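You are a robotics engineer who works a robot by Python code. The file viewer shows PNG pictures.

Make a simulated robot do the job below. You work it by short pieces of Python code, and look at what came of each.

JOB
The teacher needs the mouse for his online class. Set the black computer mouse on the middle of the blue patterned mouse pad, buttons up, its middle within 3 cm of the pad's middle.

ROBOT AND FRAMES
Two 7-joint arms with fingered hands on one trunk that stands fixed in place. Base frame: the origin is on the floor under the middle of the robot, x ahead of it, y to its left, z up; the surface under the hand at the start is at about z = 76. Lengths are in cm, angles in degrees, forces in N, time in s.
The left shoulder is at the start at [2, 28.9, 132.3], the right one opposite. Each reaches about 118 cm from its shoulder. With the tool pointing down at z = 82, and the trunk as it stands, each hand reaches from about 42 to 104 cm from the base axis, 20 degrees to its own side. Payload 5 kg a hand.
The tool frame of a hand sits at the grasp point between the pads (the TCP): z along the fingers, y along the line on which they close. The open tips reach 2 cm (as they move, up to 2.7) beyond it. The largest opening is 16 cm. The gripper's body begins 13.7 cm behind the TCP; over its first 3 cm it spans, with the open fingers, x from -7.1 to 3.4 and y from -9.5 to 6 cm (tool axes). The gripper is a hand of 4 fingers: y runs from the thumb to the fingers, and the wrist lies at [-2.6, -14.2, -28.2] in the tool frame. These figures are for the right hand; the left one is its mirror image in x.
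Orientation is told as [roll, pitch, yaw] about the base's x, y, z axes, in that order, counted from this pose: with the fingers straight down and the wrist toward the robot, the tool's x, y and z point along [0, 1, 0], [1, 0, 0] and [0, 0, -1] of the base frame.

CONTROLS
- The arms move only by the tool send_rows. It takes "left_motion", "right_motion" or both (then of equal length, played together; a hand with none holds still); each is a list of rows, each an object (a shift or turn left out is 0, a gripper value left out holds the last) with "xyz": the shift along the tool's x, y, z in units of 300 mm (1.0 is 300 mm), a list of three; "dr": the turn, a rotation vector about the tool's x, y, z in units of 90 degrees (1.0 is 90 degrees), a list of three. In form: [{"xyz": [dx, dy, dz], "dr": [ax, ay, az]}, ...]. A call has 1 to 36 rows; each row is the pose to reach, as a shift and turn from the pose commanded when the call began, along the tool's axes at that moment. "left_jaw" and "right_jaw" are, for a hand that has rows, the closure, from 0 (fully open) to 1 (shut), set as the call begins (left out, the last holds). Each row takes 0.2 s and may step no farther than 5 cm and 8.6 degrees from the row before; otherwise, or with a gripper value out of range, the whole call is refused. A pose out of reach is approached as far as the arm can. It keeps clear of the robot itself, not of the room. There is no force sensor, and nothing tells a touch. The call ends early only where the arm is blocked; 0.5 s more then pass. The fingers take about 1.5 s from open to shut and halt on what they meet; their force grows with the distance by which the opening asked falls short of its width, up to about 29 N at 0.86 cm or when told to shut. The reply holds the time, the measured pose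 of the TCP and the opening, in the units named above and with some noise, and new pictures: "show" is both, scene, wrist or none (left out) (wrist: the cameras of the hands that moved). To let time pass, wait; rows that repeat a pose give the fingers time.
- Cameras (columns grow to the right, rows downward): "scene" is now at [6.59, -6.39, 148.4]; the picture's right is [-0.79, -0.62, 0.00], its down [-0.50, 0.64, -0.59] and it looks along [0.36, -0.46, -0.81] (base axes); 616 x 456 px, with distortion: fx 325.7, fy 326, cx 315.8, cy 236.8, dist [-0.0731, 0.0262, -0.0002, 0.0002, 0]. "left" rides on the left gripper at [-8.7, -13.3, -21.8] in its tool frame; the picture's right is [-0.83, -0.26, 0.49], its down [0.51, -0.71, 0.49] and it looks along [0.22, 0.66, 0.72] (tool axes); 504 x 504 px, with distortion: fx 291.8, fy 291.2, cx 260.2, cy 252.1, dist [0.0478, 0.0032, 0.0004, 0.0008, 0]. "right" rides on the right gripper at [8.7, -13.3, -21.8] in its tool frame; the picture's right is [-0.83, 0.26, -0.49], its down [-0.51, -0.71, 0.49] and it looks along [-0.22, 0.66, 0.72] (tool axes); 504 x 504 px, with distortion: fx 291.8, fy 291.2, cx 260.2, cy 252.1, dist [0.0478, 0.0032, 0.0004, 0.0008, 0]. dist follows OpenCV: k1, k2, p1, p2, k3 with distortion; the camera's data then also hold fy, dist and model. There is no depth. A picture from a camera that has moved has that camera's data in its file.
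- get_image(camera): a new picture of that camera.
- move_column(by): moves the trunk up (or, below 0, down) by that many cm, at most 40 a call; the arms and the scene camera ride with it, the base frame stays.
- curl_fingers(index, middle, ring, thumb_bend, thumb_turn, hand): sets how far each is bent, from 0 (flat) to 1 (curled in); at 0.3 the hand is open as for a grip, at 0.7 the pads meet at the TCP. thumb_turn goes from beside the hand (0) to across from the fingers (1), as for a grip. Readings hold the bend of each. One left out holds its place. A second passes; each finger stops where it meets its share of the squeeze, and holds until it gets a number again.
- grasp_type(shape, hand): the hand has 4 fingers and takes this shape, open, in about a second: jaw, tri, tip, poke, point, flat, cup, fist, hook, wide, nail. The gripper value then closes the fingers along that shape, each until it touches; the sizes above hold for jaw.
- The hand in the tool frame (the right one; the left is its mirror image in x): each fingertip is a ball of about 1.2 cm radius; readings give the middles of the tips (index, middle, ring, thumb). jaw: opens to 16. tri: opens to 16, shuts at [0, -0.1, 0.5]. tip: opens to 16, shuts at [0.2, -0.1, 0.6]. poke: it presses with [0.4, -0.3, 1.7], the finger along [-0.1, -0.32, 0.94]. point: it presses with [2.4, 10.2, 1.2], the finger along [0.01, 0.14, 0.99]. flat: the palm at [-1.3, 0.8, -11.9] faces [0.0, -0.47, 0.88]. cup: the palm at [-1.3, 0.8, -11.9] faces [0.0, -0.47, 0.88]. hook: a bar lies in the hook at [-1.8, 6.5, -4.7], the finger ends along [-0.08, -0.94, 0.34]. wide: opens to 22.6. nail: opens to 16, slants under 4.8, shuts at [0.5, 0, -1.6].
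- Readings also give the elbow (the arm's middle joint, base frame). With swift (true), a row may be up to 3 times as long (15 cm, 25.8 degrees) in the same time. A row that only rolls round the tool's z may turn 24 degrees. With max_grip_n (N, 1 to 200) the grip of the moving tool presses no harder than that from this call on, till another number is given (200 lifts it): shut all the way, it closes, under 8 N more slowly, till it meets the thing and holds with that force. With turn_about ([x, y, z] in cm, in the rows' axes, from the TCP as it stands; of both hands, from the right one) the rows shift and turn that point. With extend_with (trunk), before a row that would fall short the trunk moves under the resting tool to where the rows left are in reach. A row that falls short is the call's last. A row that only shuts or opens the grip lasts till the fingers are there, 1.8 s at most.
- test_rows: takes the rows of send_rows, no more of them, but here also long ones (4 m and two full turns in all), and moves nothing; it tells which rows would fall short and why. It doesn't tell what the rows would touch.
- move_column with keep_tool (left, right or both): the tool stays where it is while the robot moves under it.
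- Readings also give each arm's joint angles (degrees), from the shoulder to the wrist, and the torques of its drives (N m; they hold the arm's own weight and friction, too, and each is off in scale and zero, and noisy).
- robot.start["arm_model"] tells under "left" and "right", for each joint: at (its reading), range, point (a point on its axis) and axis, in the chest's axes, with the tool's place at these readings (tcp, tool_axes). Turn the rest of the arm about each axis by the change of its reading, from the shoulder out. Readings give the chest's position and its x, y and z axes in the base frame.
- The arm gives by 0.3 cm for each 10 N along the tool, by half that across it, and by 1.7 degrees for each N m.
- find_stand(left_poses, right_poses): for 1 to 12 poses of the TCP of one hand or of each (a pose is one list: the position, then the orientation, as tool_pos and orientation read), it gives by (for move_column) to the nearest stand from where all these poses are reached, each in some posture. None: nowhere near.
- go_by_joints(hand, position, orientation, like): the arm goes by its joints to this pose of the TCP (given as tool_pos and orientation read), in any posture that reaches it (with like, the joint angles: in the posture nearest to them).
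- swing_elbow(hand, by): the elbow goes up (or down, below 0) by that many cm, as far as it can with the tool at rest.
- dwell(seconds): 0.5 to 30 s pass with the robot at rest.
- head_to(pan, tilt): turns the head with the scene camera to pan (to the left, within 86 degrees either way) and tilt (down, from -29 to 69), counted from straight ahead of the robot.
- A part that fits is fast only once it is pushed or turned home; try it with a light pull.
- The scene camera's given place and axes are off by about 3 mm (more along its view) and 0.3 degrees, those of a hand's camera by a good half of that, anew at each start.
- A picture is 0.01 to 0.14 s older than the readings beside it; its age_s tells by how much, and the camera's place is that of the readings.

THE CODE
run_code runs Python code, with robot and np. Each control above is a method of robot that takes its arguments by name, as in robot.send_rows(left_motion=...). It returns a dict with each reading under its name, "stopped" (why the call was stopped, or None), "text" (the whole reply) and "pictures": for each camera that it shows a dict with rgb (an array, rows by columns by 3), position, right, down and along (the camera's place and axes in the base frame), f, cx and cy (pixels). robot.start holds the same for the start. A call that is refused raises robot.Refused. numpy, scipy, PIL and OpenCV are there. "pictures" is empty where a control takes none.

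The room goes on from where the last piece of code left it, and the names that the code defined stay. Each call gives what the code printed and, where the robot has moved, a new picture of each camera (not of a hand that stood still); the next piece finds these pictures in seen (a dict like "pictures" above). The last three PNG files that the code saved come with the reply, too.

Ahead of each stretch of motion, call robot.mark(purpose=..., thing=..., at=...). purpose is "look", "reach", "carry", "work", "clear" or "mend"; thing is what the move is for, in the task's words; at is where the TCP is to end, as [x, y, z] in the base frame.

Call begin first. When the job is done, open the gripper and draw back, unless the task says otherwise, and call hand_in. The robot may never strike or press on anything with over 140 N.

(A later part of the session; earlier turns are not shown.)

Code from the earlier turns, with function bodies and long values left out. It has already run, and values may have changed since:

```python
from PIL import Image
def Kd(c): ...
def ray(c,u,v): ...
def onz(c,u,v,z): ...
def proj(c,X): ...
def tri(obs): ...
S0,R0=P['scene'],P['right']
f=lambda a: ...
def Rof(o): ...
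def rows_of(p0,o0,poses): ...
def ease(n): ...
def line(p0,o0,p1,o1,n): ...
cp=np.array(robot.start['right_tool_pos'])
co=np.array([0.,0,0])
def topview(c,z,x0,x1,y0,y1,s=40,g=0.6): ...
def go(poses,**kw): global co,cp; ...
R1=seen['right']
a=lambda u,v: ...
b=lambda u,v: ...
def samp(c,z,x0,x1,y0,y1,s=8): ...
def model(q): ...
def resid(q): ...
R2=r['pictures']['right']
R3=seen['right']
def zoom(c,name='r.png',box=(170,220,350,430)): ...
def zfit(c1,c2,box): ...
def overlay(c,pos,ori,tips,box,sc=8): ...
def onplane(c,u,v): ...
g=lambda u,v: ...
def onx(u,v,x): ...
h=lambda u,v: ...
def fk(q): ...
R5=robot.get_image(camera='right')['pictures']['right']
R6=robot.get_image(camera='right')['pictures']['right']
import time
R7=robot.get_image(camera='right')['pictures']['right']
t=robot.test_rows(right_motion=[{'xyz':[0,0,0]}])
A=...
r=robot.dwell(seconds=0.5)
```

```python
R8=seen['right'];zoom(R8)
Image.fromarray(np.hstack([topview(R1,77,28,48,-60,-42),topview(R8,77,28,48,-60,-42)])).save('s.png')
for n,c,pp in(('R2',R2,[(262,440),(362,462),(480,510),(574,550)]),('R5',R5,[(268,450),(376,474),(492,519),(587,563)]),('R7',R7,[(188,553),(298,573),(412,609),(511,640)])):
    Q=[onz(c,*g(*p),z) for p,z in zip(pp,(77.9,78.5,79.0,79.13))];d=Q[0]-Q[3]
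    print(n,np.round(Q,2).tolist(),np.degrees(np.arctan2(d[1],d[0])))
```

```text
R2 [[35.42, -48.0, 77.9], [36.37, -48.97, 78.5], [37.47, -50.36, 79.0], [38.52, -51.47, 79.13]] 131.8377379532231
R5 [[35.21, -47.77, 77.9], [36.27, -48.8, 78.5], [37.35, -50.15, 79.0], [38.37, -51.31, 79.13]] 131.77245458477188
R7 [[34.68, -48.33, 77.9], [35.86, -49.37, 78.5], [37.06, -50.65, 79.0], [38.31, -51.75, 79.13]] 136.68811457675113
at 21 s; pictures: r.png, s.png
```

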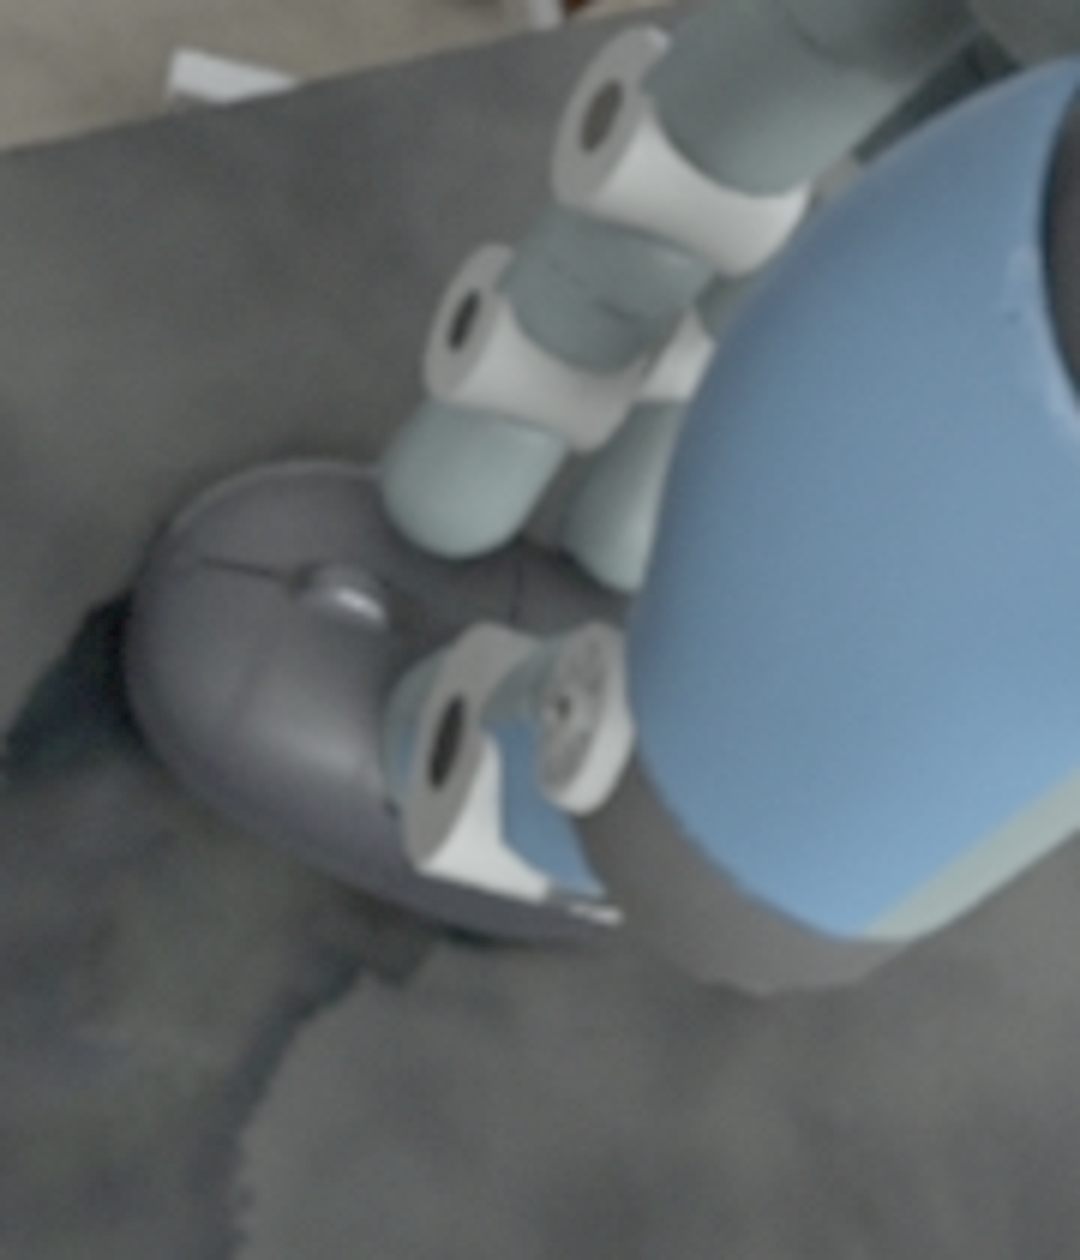

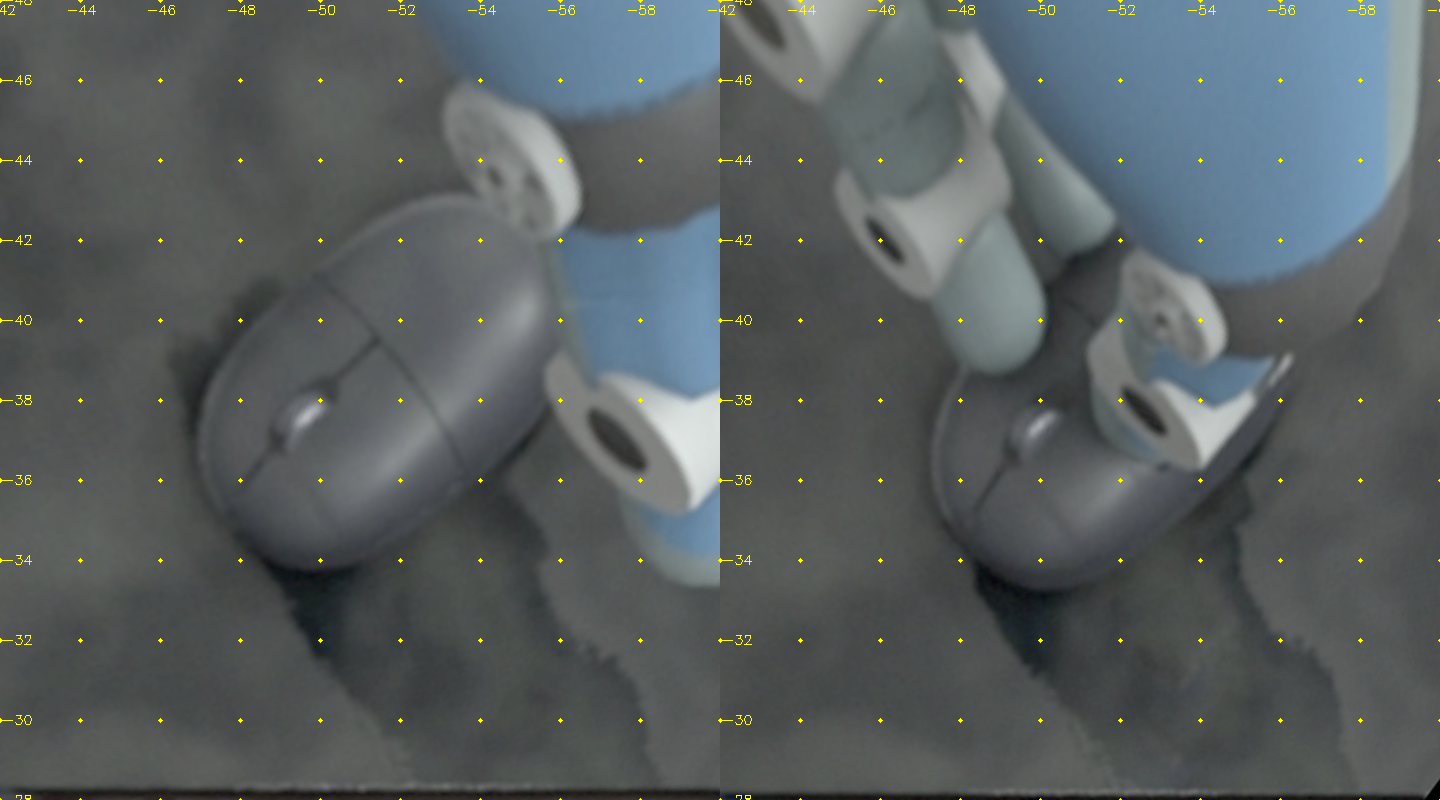

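```python
robot.mark(purpose='mend',thing='black computer mouse',at=[38.6,-51.9,78.15])
o=[0,0.5,45.5]
p1=[38.75,-51.9,80.3];p2=[38.75,-52.1,77.97]
ps=[(cp+(np.array(p1)-cp)*s,co+(np.array(o)-co)*s) for s in(0.05,.3,.7,1)]+line(p1,o,p2,o,4)
r=go(ps,right_jaw=0.5,max_grip_n=15)
R9=robot.get_image(camera='right')['pictures']['right'];zoom(R9)
```

```text
stopped None
t 23.1
right_tool_pos [38.54, -52.12, 78.25]
right_orientation [0.2, 0.5, 45.3]
right_finger_gap 7.96
right_shape tri
right_bend [0.5, 0.5, 0.95, 0.51, 1.0]
right_fingertips [[1.53, 5.18, 0.67], [-1.49, 5.26, 0.61], [-4.49, -1.1, -8.63], [-0.03, -5.39, 0.46]]
right_joint angles [121.5, 36.6, -30.6, 116.7, -88.9, 46.1, -2.9]
right_joint torques [34.37, -11.5, -1.76, -5.52, -0.38, 5.68, 0.07]
right_elbow [33.15, -56.87, 147.97]
chest position [0.91, -0.4, 132.2]
at 23 s; pictures: scene, right, r.png
```

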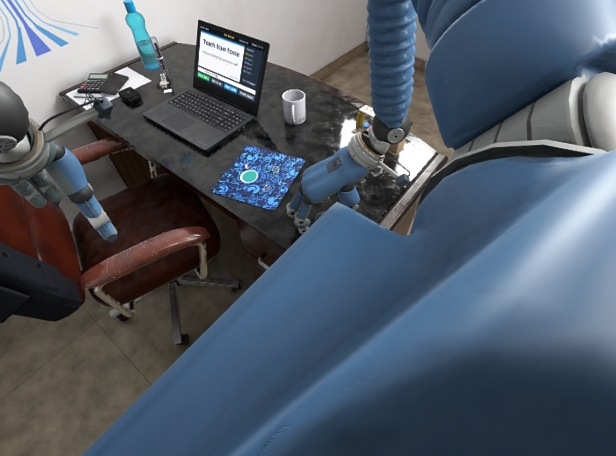

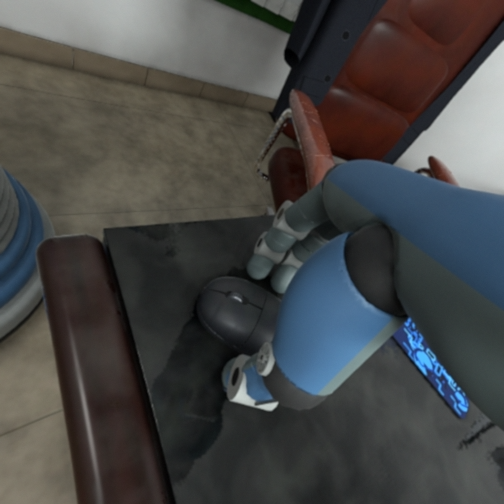

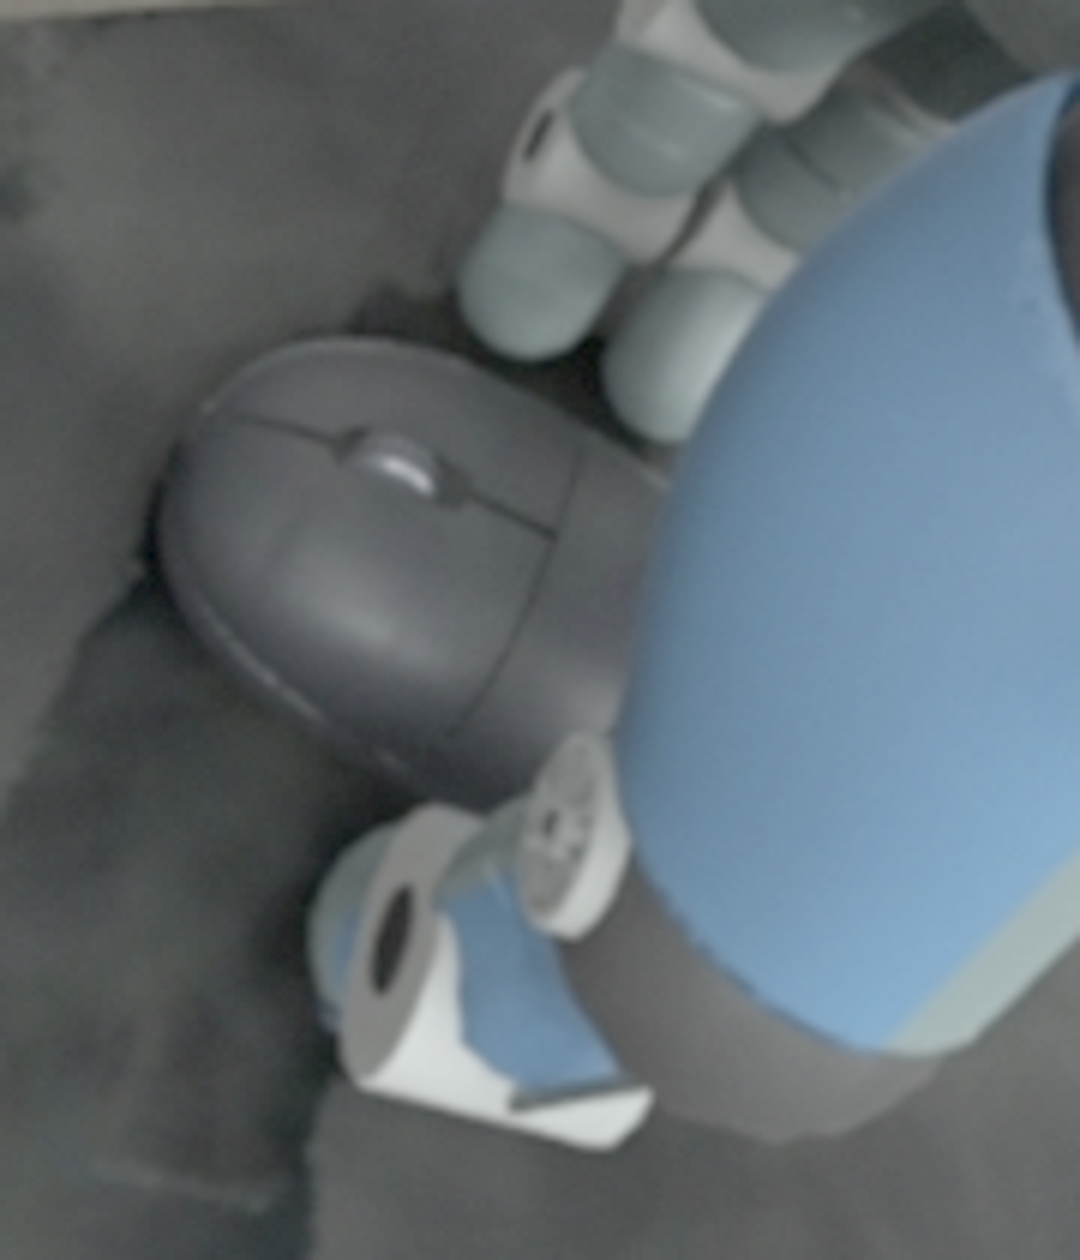

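```python
robot.mark(purpose='reach',thing='black computer mouse',at=[38.55,-52.1,78.15])
r=go([(cp+[0,0,-0.07],co)],right_jaw=1.0,max_grip_n=15)
r=robot.dwell(seconds=0.7)
for k in r:
    if k.startswith('right_') or k=='t':print(k,r[k])
R10=robot.get_image(camera='right')['pictures']['right'];zoom(R10)
```

```text
stopped None
t 24.8
right_tool_pos [38.71, -51.94, 78.15]
right_orientation [0.1, 0.4, 45.3]
right_finger_gap 5.4
right_shape tri
right_bend [0.57, 0.58, 0.97, 0.56, 1.0]
right_fingertips [[1.53, 3.79, 0.57], [-1.53, 3.74, 0.58], [-4.48, -1.13, -9.2], [0.03, -4.21, 0.41]]
right_joint angles [121.3, 36.7, -30.4, 116.7, -88.7, 46.0, -3.1]
right_joint torques [35.67, -11.49, -2.07, -4.79, -0.3, 5.43, 0.07]
right_elbow [33.23, -57.23, 147.69]
chest position [0.9, -0.4, 132.2]
t 25.5
right_tool_pos [38.72, -51.93, 78.15]
right_orientation [-0.1, 0.5, 45.4]
right_finger_gap 5.33
right_shape tri
right_bend [0.57, 0.58, 1.0, 0.56, 1.0]
right_fingertips [[1.5, 3.71, 0.57], [-1.55, 3.7, 0.57], [-4.43, -0.91, -10.06], [0.03, -4.21, 0.41]]
right_joint angles [121.3, 36.7, -30.4, 116.8, -88.6, 46.0, -3.2]
right_joint torques [35.13, -11.37, -2.12, -5.35, -0.37, 5.37, 0.09]
right_elbow [33.23, -57.23, 147.69]
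at 26 s; pictures: scene, right, r.png
```

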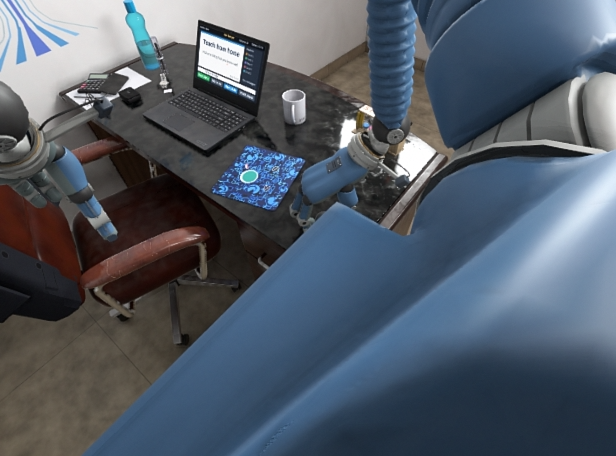

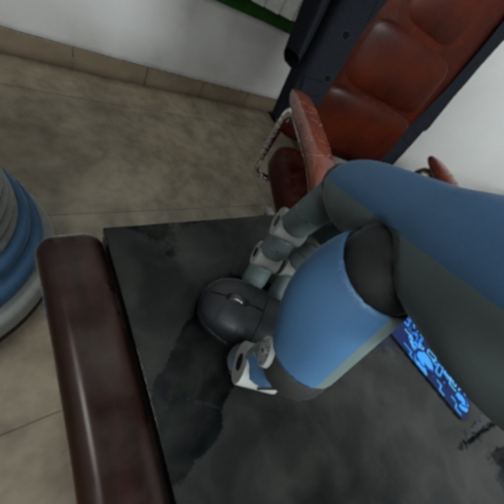

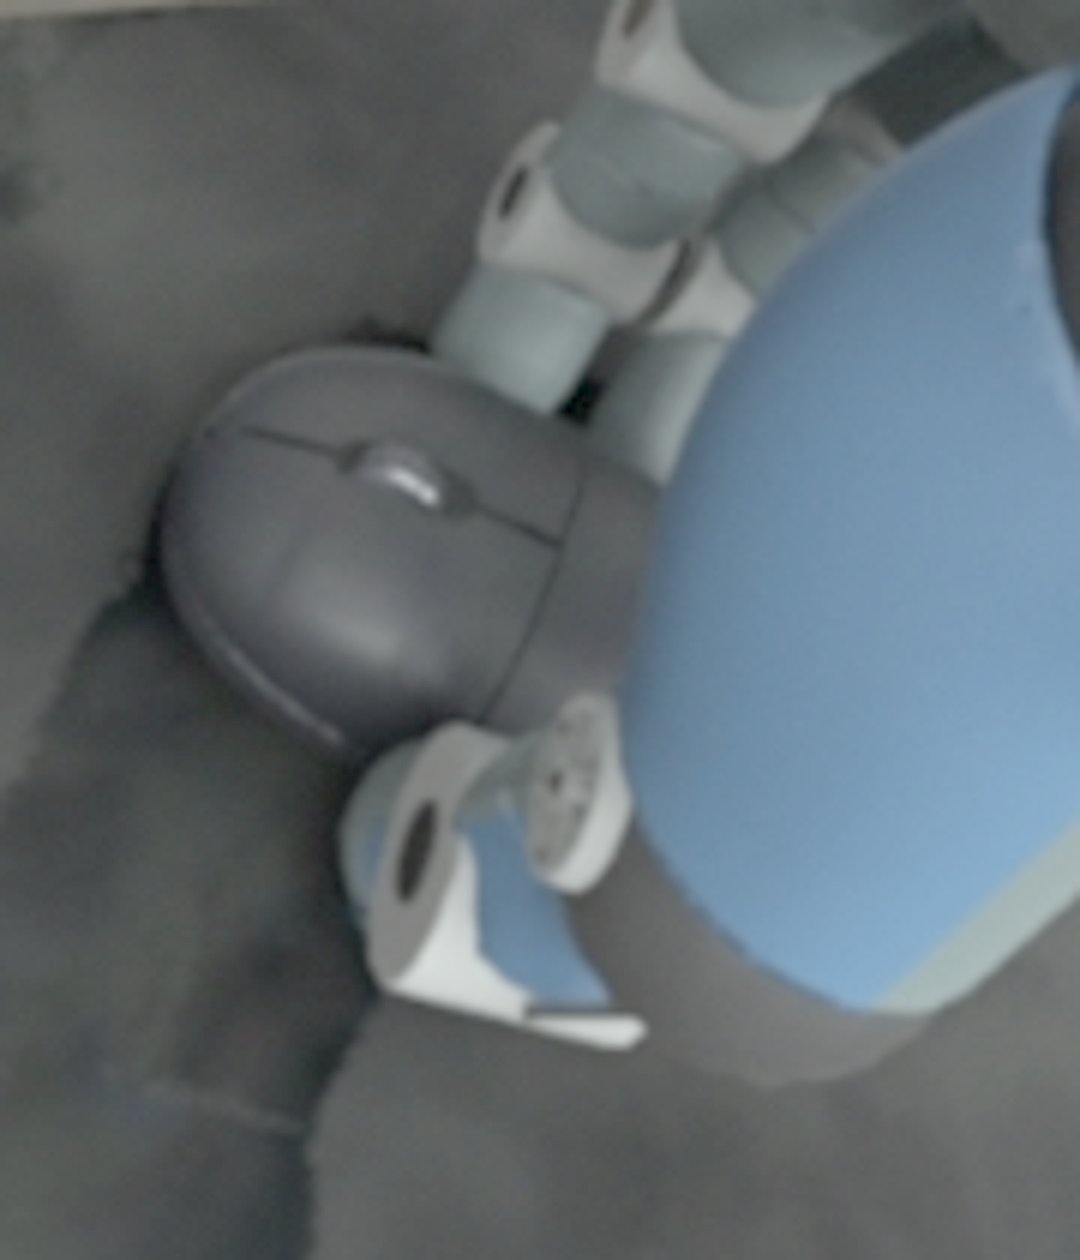

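```python
robot.mark(purpose='carry',thing='black computer mouse',at=[68.6,-56.1,78.5])
r=go(line(cp,co,cp+[0,0,1.2],co,4))
R11=robot.get_image(camera='right')['pictures']['right'];zoom(R11)
```

```text
stopped None
t 26.7
right_tool_pos [38.65, -51.98, 79.35]
right_orientation [-0.1, 0.5, 45.4]
right_finger_gap 5.33
right_shape tri
right_bend [0.57, 0.58, 1.0, 0.56, 1.0]
right_fingertips [[1.5, 3.71, 0.57], [-1.55, 3.7, 0.57], [-4.48, -0.73, -10.28], [0.03, -4.21, 0.41]]
right_joint angles [122.9, 35.9, -31.7, 117.7, -89.2, 46.4, -2.5]
right_joint torques [35.66, -11.87, -2.59, -5.11, -0.55, 5.65, 0.15]
right_elbow [33.16, -56.66, 148.65]
chest position [0.9, -0.39, 132.2]
at 27 s; pictures: scene, right, r.png
```

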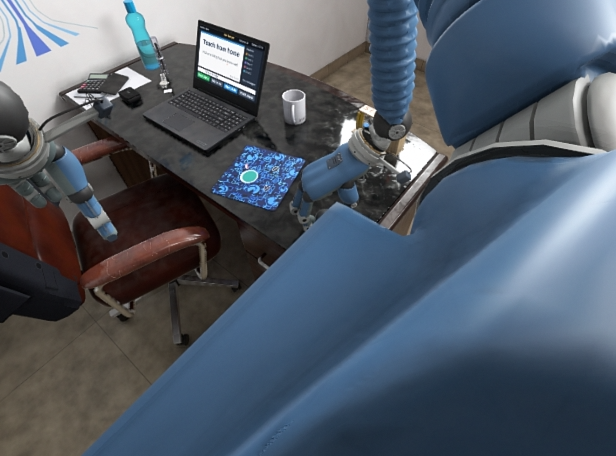

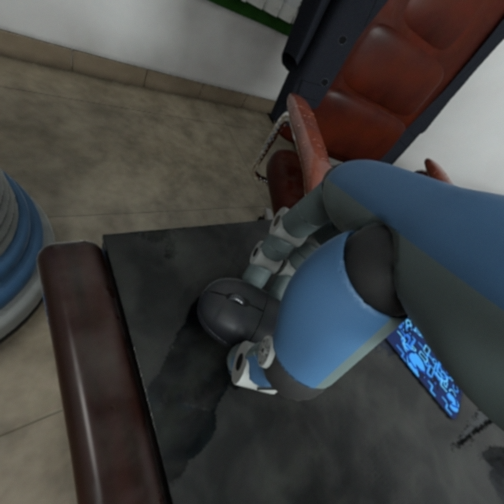

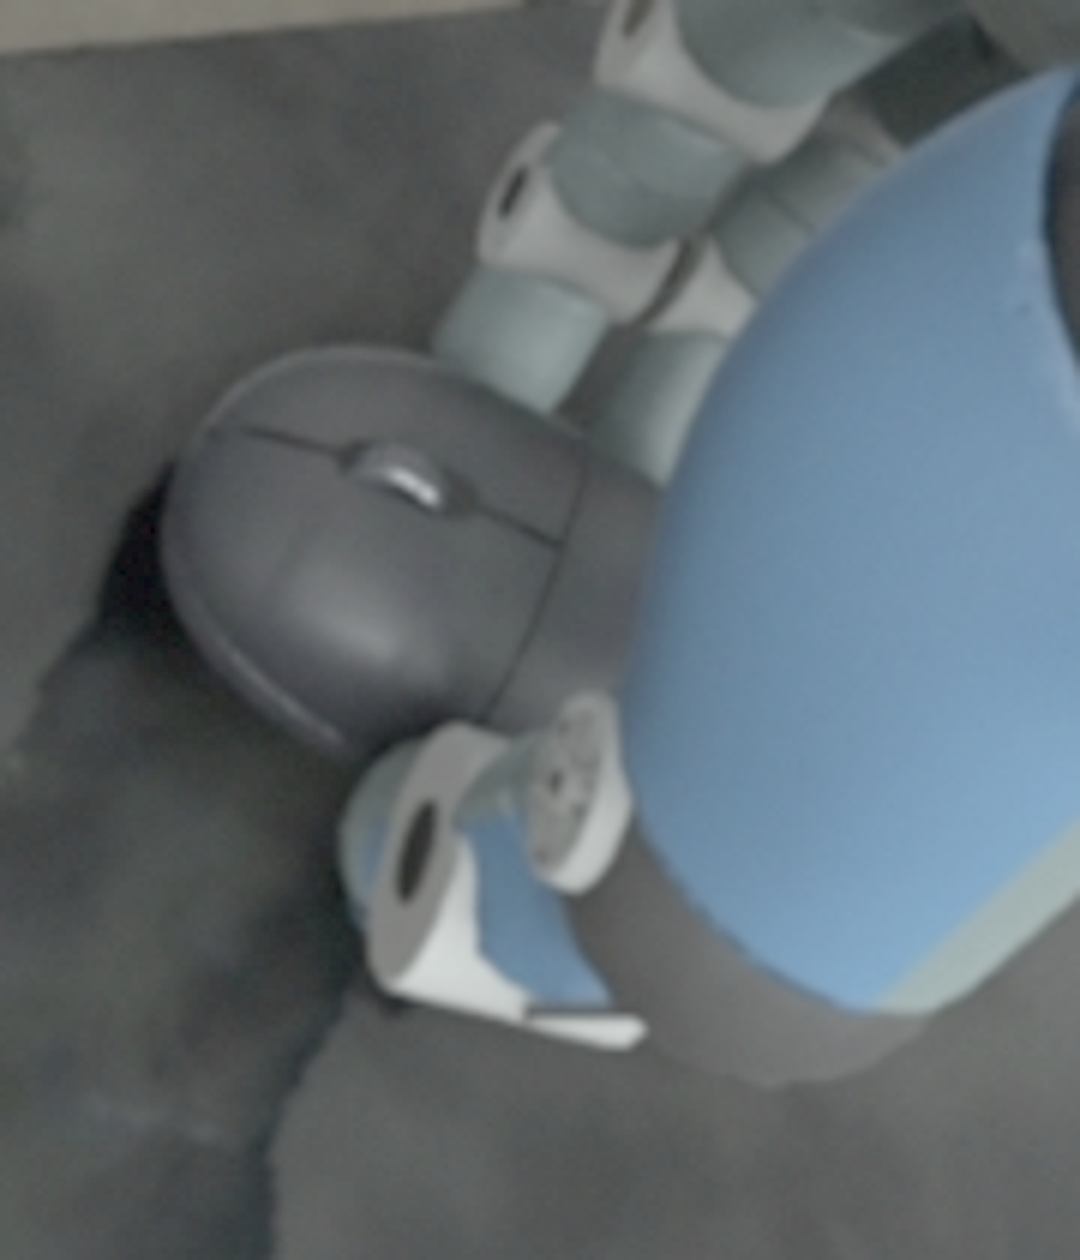

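```python
tgt=np.array([68.7,-56.4,78.8]);ot=np.array([0,0.5,40.])
n=20;ps=[]
for i in range(1,n+1):
    t_=i/n;s_=10*t_**3-15*t_**4+6*t_**5
    p=cp+(tgt-cp)*s_;p[2]+=3.0*np.sin(np.pi*t_)**2*0.5+3.0*np.sin(np.pi*t_)*0.5
    ps.append((p,co+(ot-co)*s_))
tt=robot.test_rows(right_motion=rows_of(cp,co,ps))['text'];print(tt)
assert 'every row is in reach' in tt
robot.mark(purpose='carry',thing='black computer mouse',at=[68.65,-56.35,78.45])
r=go(ps)
R12=robot.get_image(camera='right')['pictures']['right'];zoom(R12)
```

```text
every row is in reach
right fingertips at the last pose, as now bent (base frame): [[70.4, -52.7, 78.4], [72.4, -55.1, 78.4], [71.0, -60.1, 89.4], [65.3, -59.0, 78.7]]
stopped None
t 31.2
right_tool_pos [68.68, -56.4, 78.95]
right_orientation [0.2, 0.4, 39.9]
right_finger_gap 5.32
right_shape tri
right_bend [0.57, 0.58, 1.0, 0.56, 1.0]
right_fingertips [[1.5, 3.71, 0.57], [-1.55, 3.7, 0.57], [-4.48, -0.73, -10.28], [0.03, -4.21, 0.41]]
right_joint angles [106.4, 23.3, -22.4, 75.0, -99.4, 49.1, 46.8]
right_joint torques [55.61, -4.9, -4.38, -20.27, 1.56, 4.04, 0.06]
right_elbow [41.62, -47.7, 140.48]
chest position [1.06, -0.48, 132.22]
at 31 s; pictures: scene, right, r.png
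```

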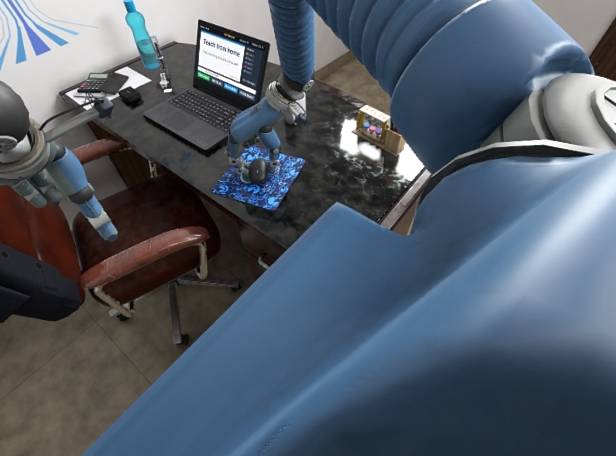

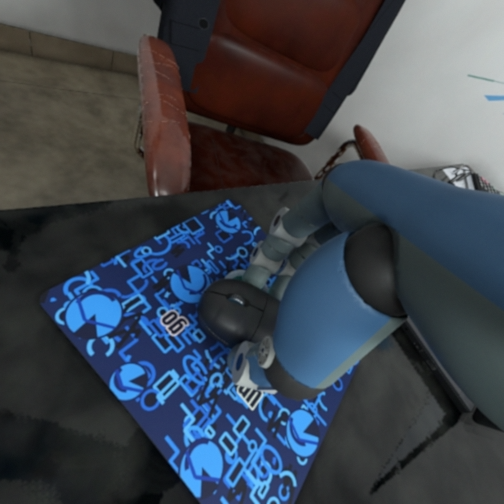

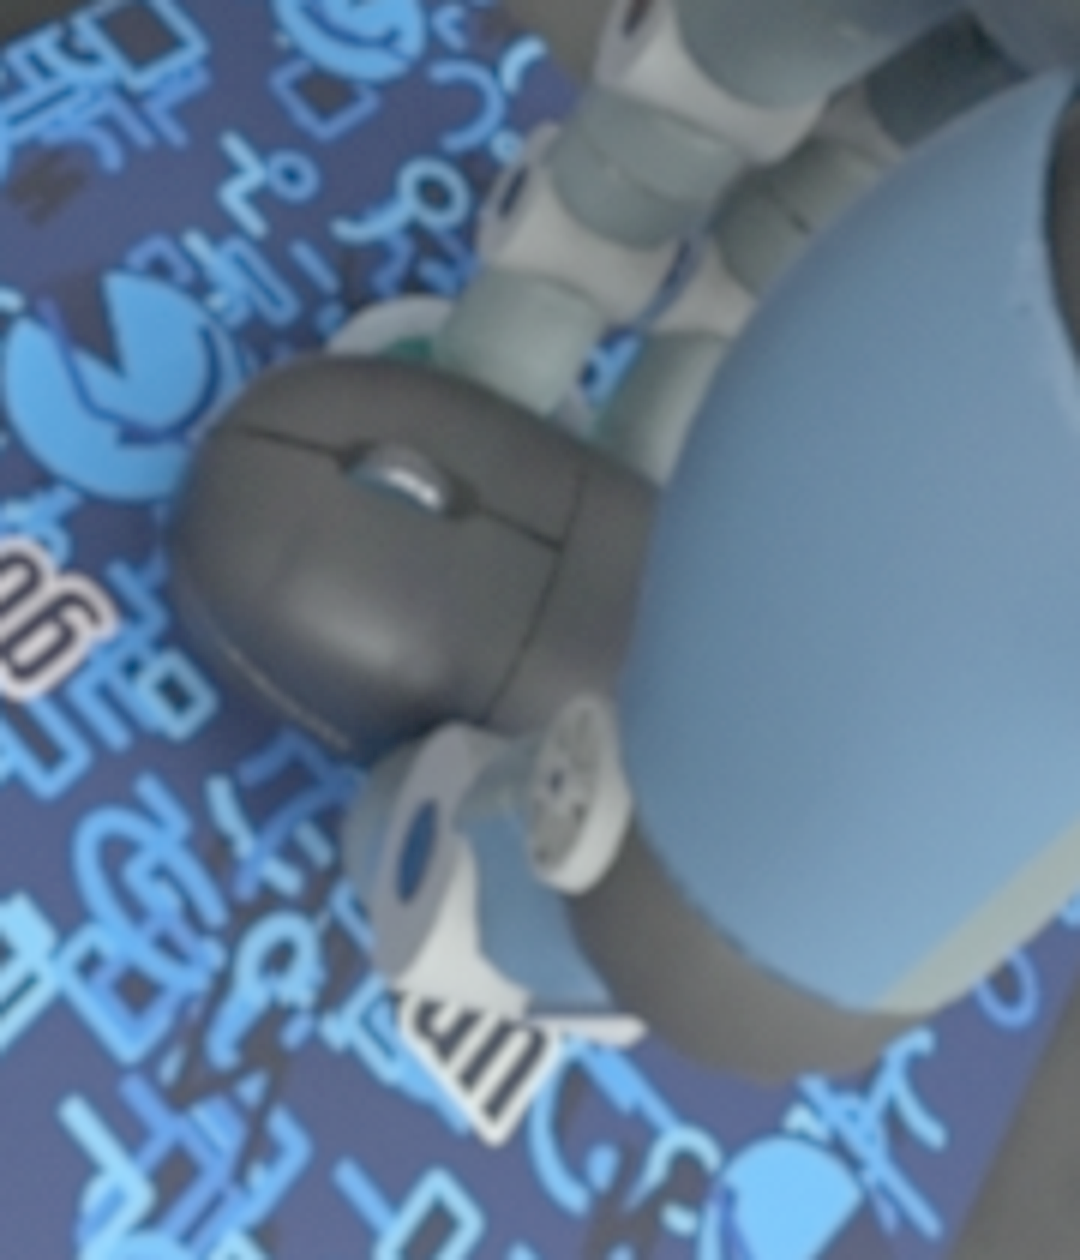

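```python
print('pad z',zfit(R0,R12,(56,63,-60,-50)),zfit(S0,R12,(56,63,-60,-50)))
print('T',onz(R12,*g(562,546),79.13+0.8))
r=go(line(cp,co,[68.7,-56.4,78.25],co,3))
```

```text
pad z (0.981, 76.2) (0.897, 75.8)
T [ 68.35081828 -56.17658612  79.93      ]
stopped None
t 32.1
right_tool_pos [68.62, -56.21, 78.54]
right_orientation [0.1, 0.4, 39.9]
right_finger_gap 5.32
right_shape tri
right_bend [0.57, 0.58, 1.0, 0.56, 1.0]
right_fingertips [[1.5, 3.71, 0.57], [-1.55, 3.7, 0.57], [-4.48, -0.73, -10.28], [0.03, -4.21, 0.41]]
right_joint angles [105.9, 23.4, -22.1, 74.9, -99.0, 48.9, 46.4]
right_joint torques [54.34, -5.42, -5.34, -20.44, 1.63, 3.85, -0.02]
right_elbow [41.76, -47.81, 140.46]
chest position [1.06, -0.47, 132.22]
at 32 s; pictures: scene, right
```

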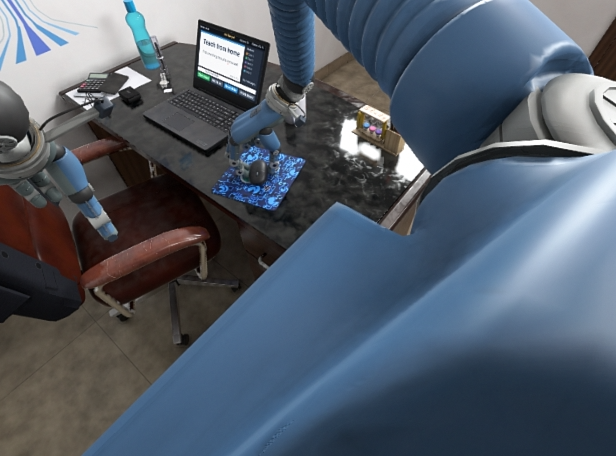

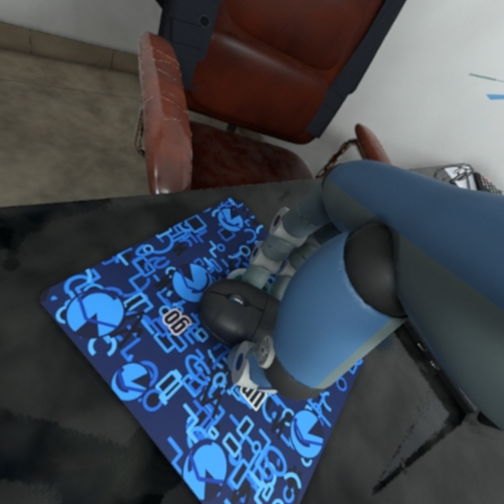

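```python
robot.mark(purpose='clear',thing='black computer mouse',at=[60,-63,97])
r=go([(cp,co)],right_jaw=0.48)
assert r['right_finger_gap']>7.5
end=np.array([60,-63,97.]);oe=np.array([0,0,30.]);n=11;ps=[]
P0=cp.copy();P1=cp+[0,0,14]
for s_ in ease(n):
    ps.append(((1-s_)**2*P0+2*s_*(1-s_)*P1+s_**2*end,co+(oe-co)*s_**2))
r=go(ps,right_jaw=0.0)
RF=robot.get_image(camera='right')['pictures']['right'];SF=robot.get_image(camera='scene')['pictures']['scene']
Image.fromarray(np.hstack([topview(RF,75.9,50,88,-76,-36,20,.8),topview(RF,77.4,50,88,-76,-36,20,.8)])).save('r.png')
Image.fromarray(SF['rgb']).crop((40,0,460,280)).resize((1680,1120),Image.LANCZOS).save('s.png')
```

```text
stopped None
t 33.4
right_tool_pos [68.62, -56.2, 78.56]
right_orientation [0.1, 0.3, 39.9]
right_finger_gap 8.2
right_shape tri
right_bend [0.49, 0.49, 0.95, 0.5, 1.0]
right_fingertips [[1.45, 5.26, 0.7], [-1.47, 5.46, 0.6], [-4.42, -1.17, -8.77], [0.05, -5.48, 0.51]]
right_joint angles [105.9, 23.4, -22.1, 74.9, -99.0, 48.9, 46.4]
right_joint torques [55.03, -5.64, -4.23, -19.94, 1.45, 3.97, -0.11]
right_elbow [41.76, -47.81, 140.46]
chest position [1.05, -0.46, 132.22]
stopped None
t 36.1
right_tool_pos [59.84, -62.87, 97.23]
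right_orientation [0.1, -0.1, 30.2]
right_finger_gap 15.34
right_shape tri
right_bend [0.3, 0.3, 0.95, 0.33, 0.97]
right_fingertips [[1.61, 9.17, 0.52], [-1.46, 9.19, 0.68], [-4.43, -1.09, -8.67], [-0.04, -9.37, 0.3]]
right_joint angles [131.9, 22.7, -38.5, 95.3, -103.7, 51.6, 49.6]
right_joint torques [45.6, -15.12, -5.62, -20.16, 1.65, 3.73, 0.11]
right_elbow [33.95, -48.32, 157.08]
chest position [0.89, -0.52, 132.19]
at 36 s; pictures: scene, right, r.png, s.png
```

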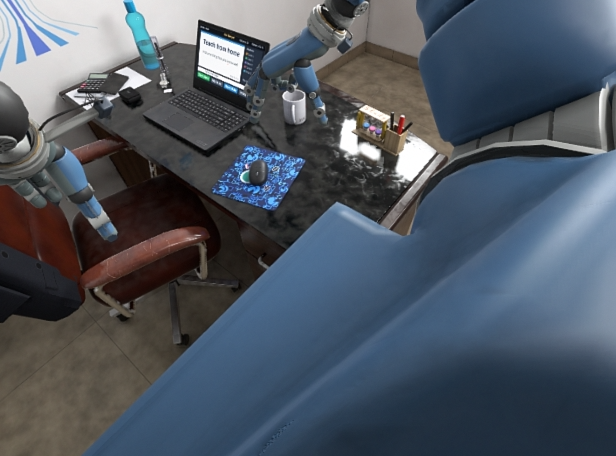

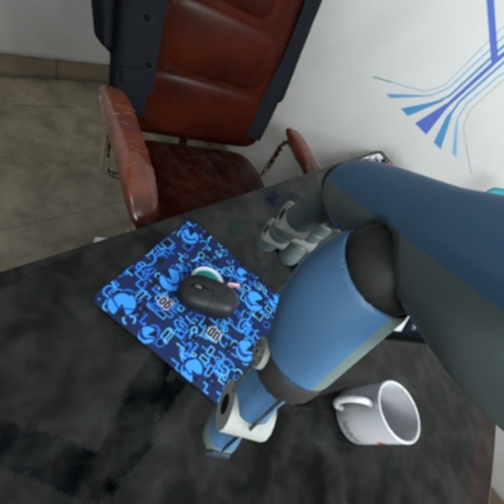

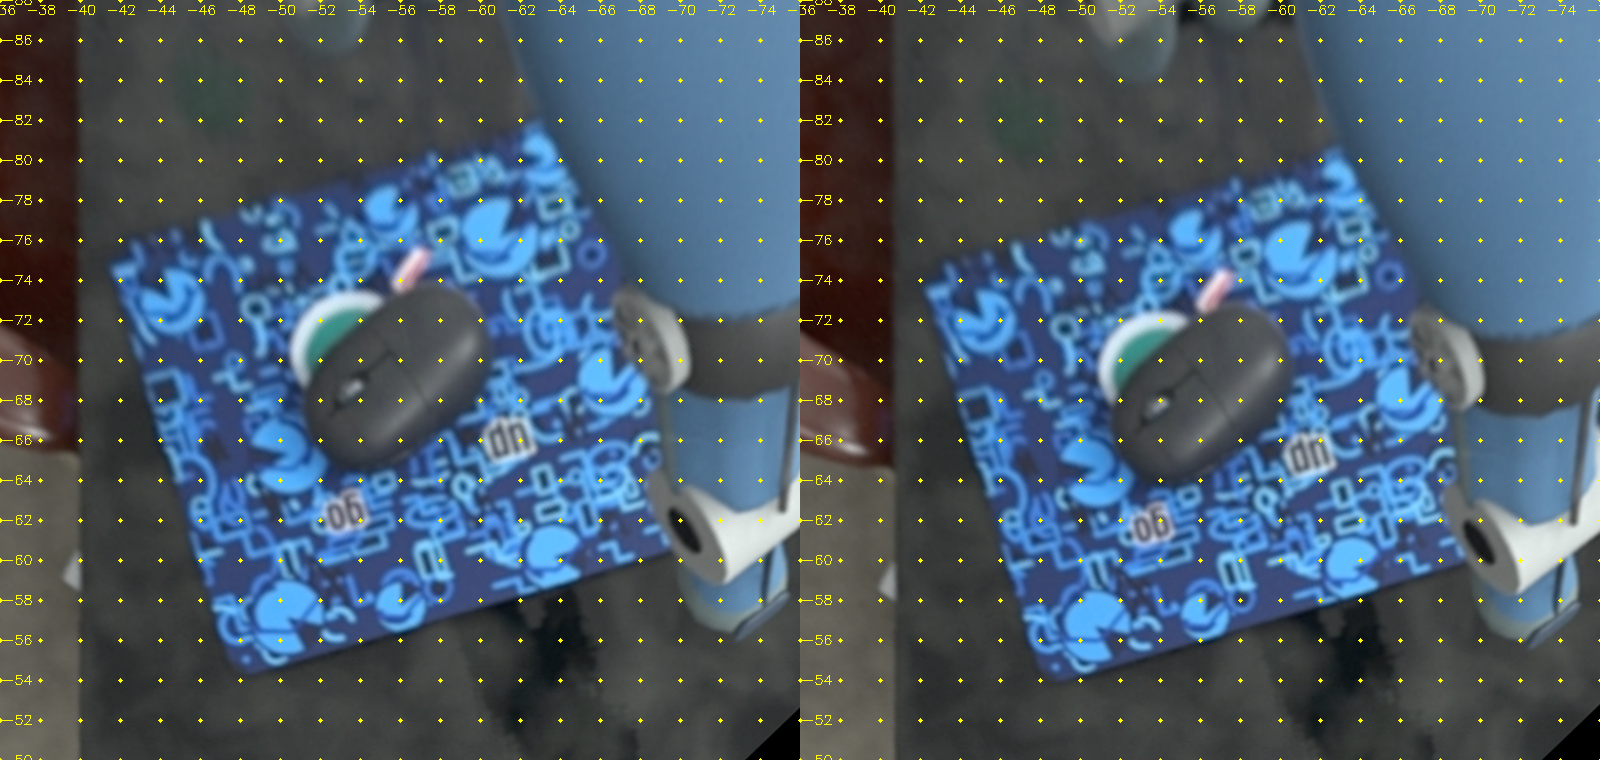

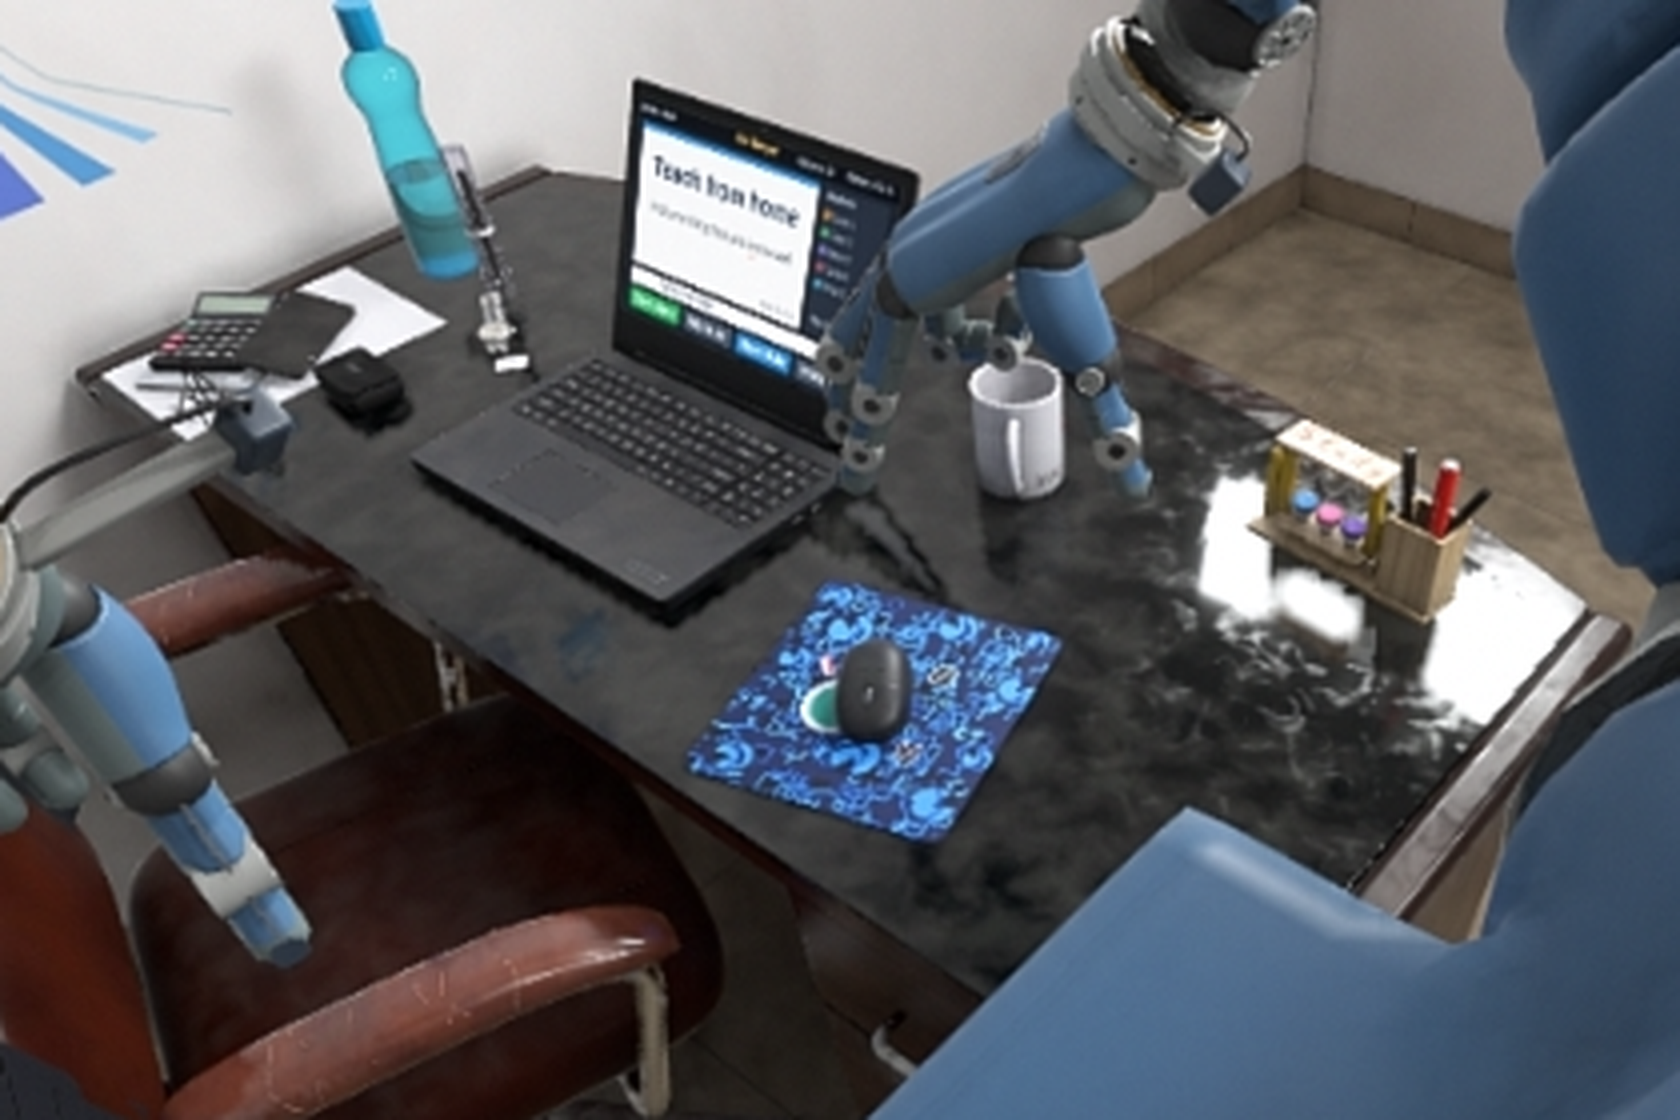

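Request:
hand_in()

```text
Handed in.
```

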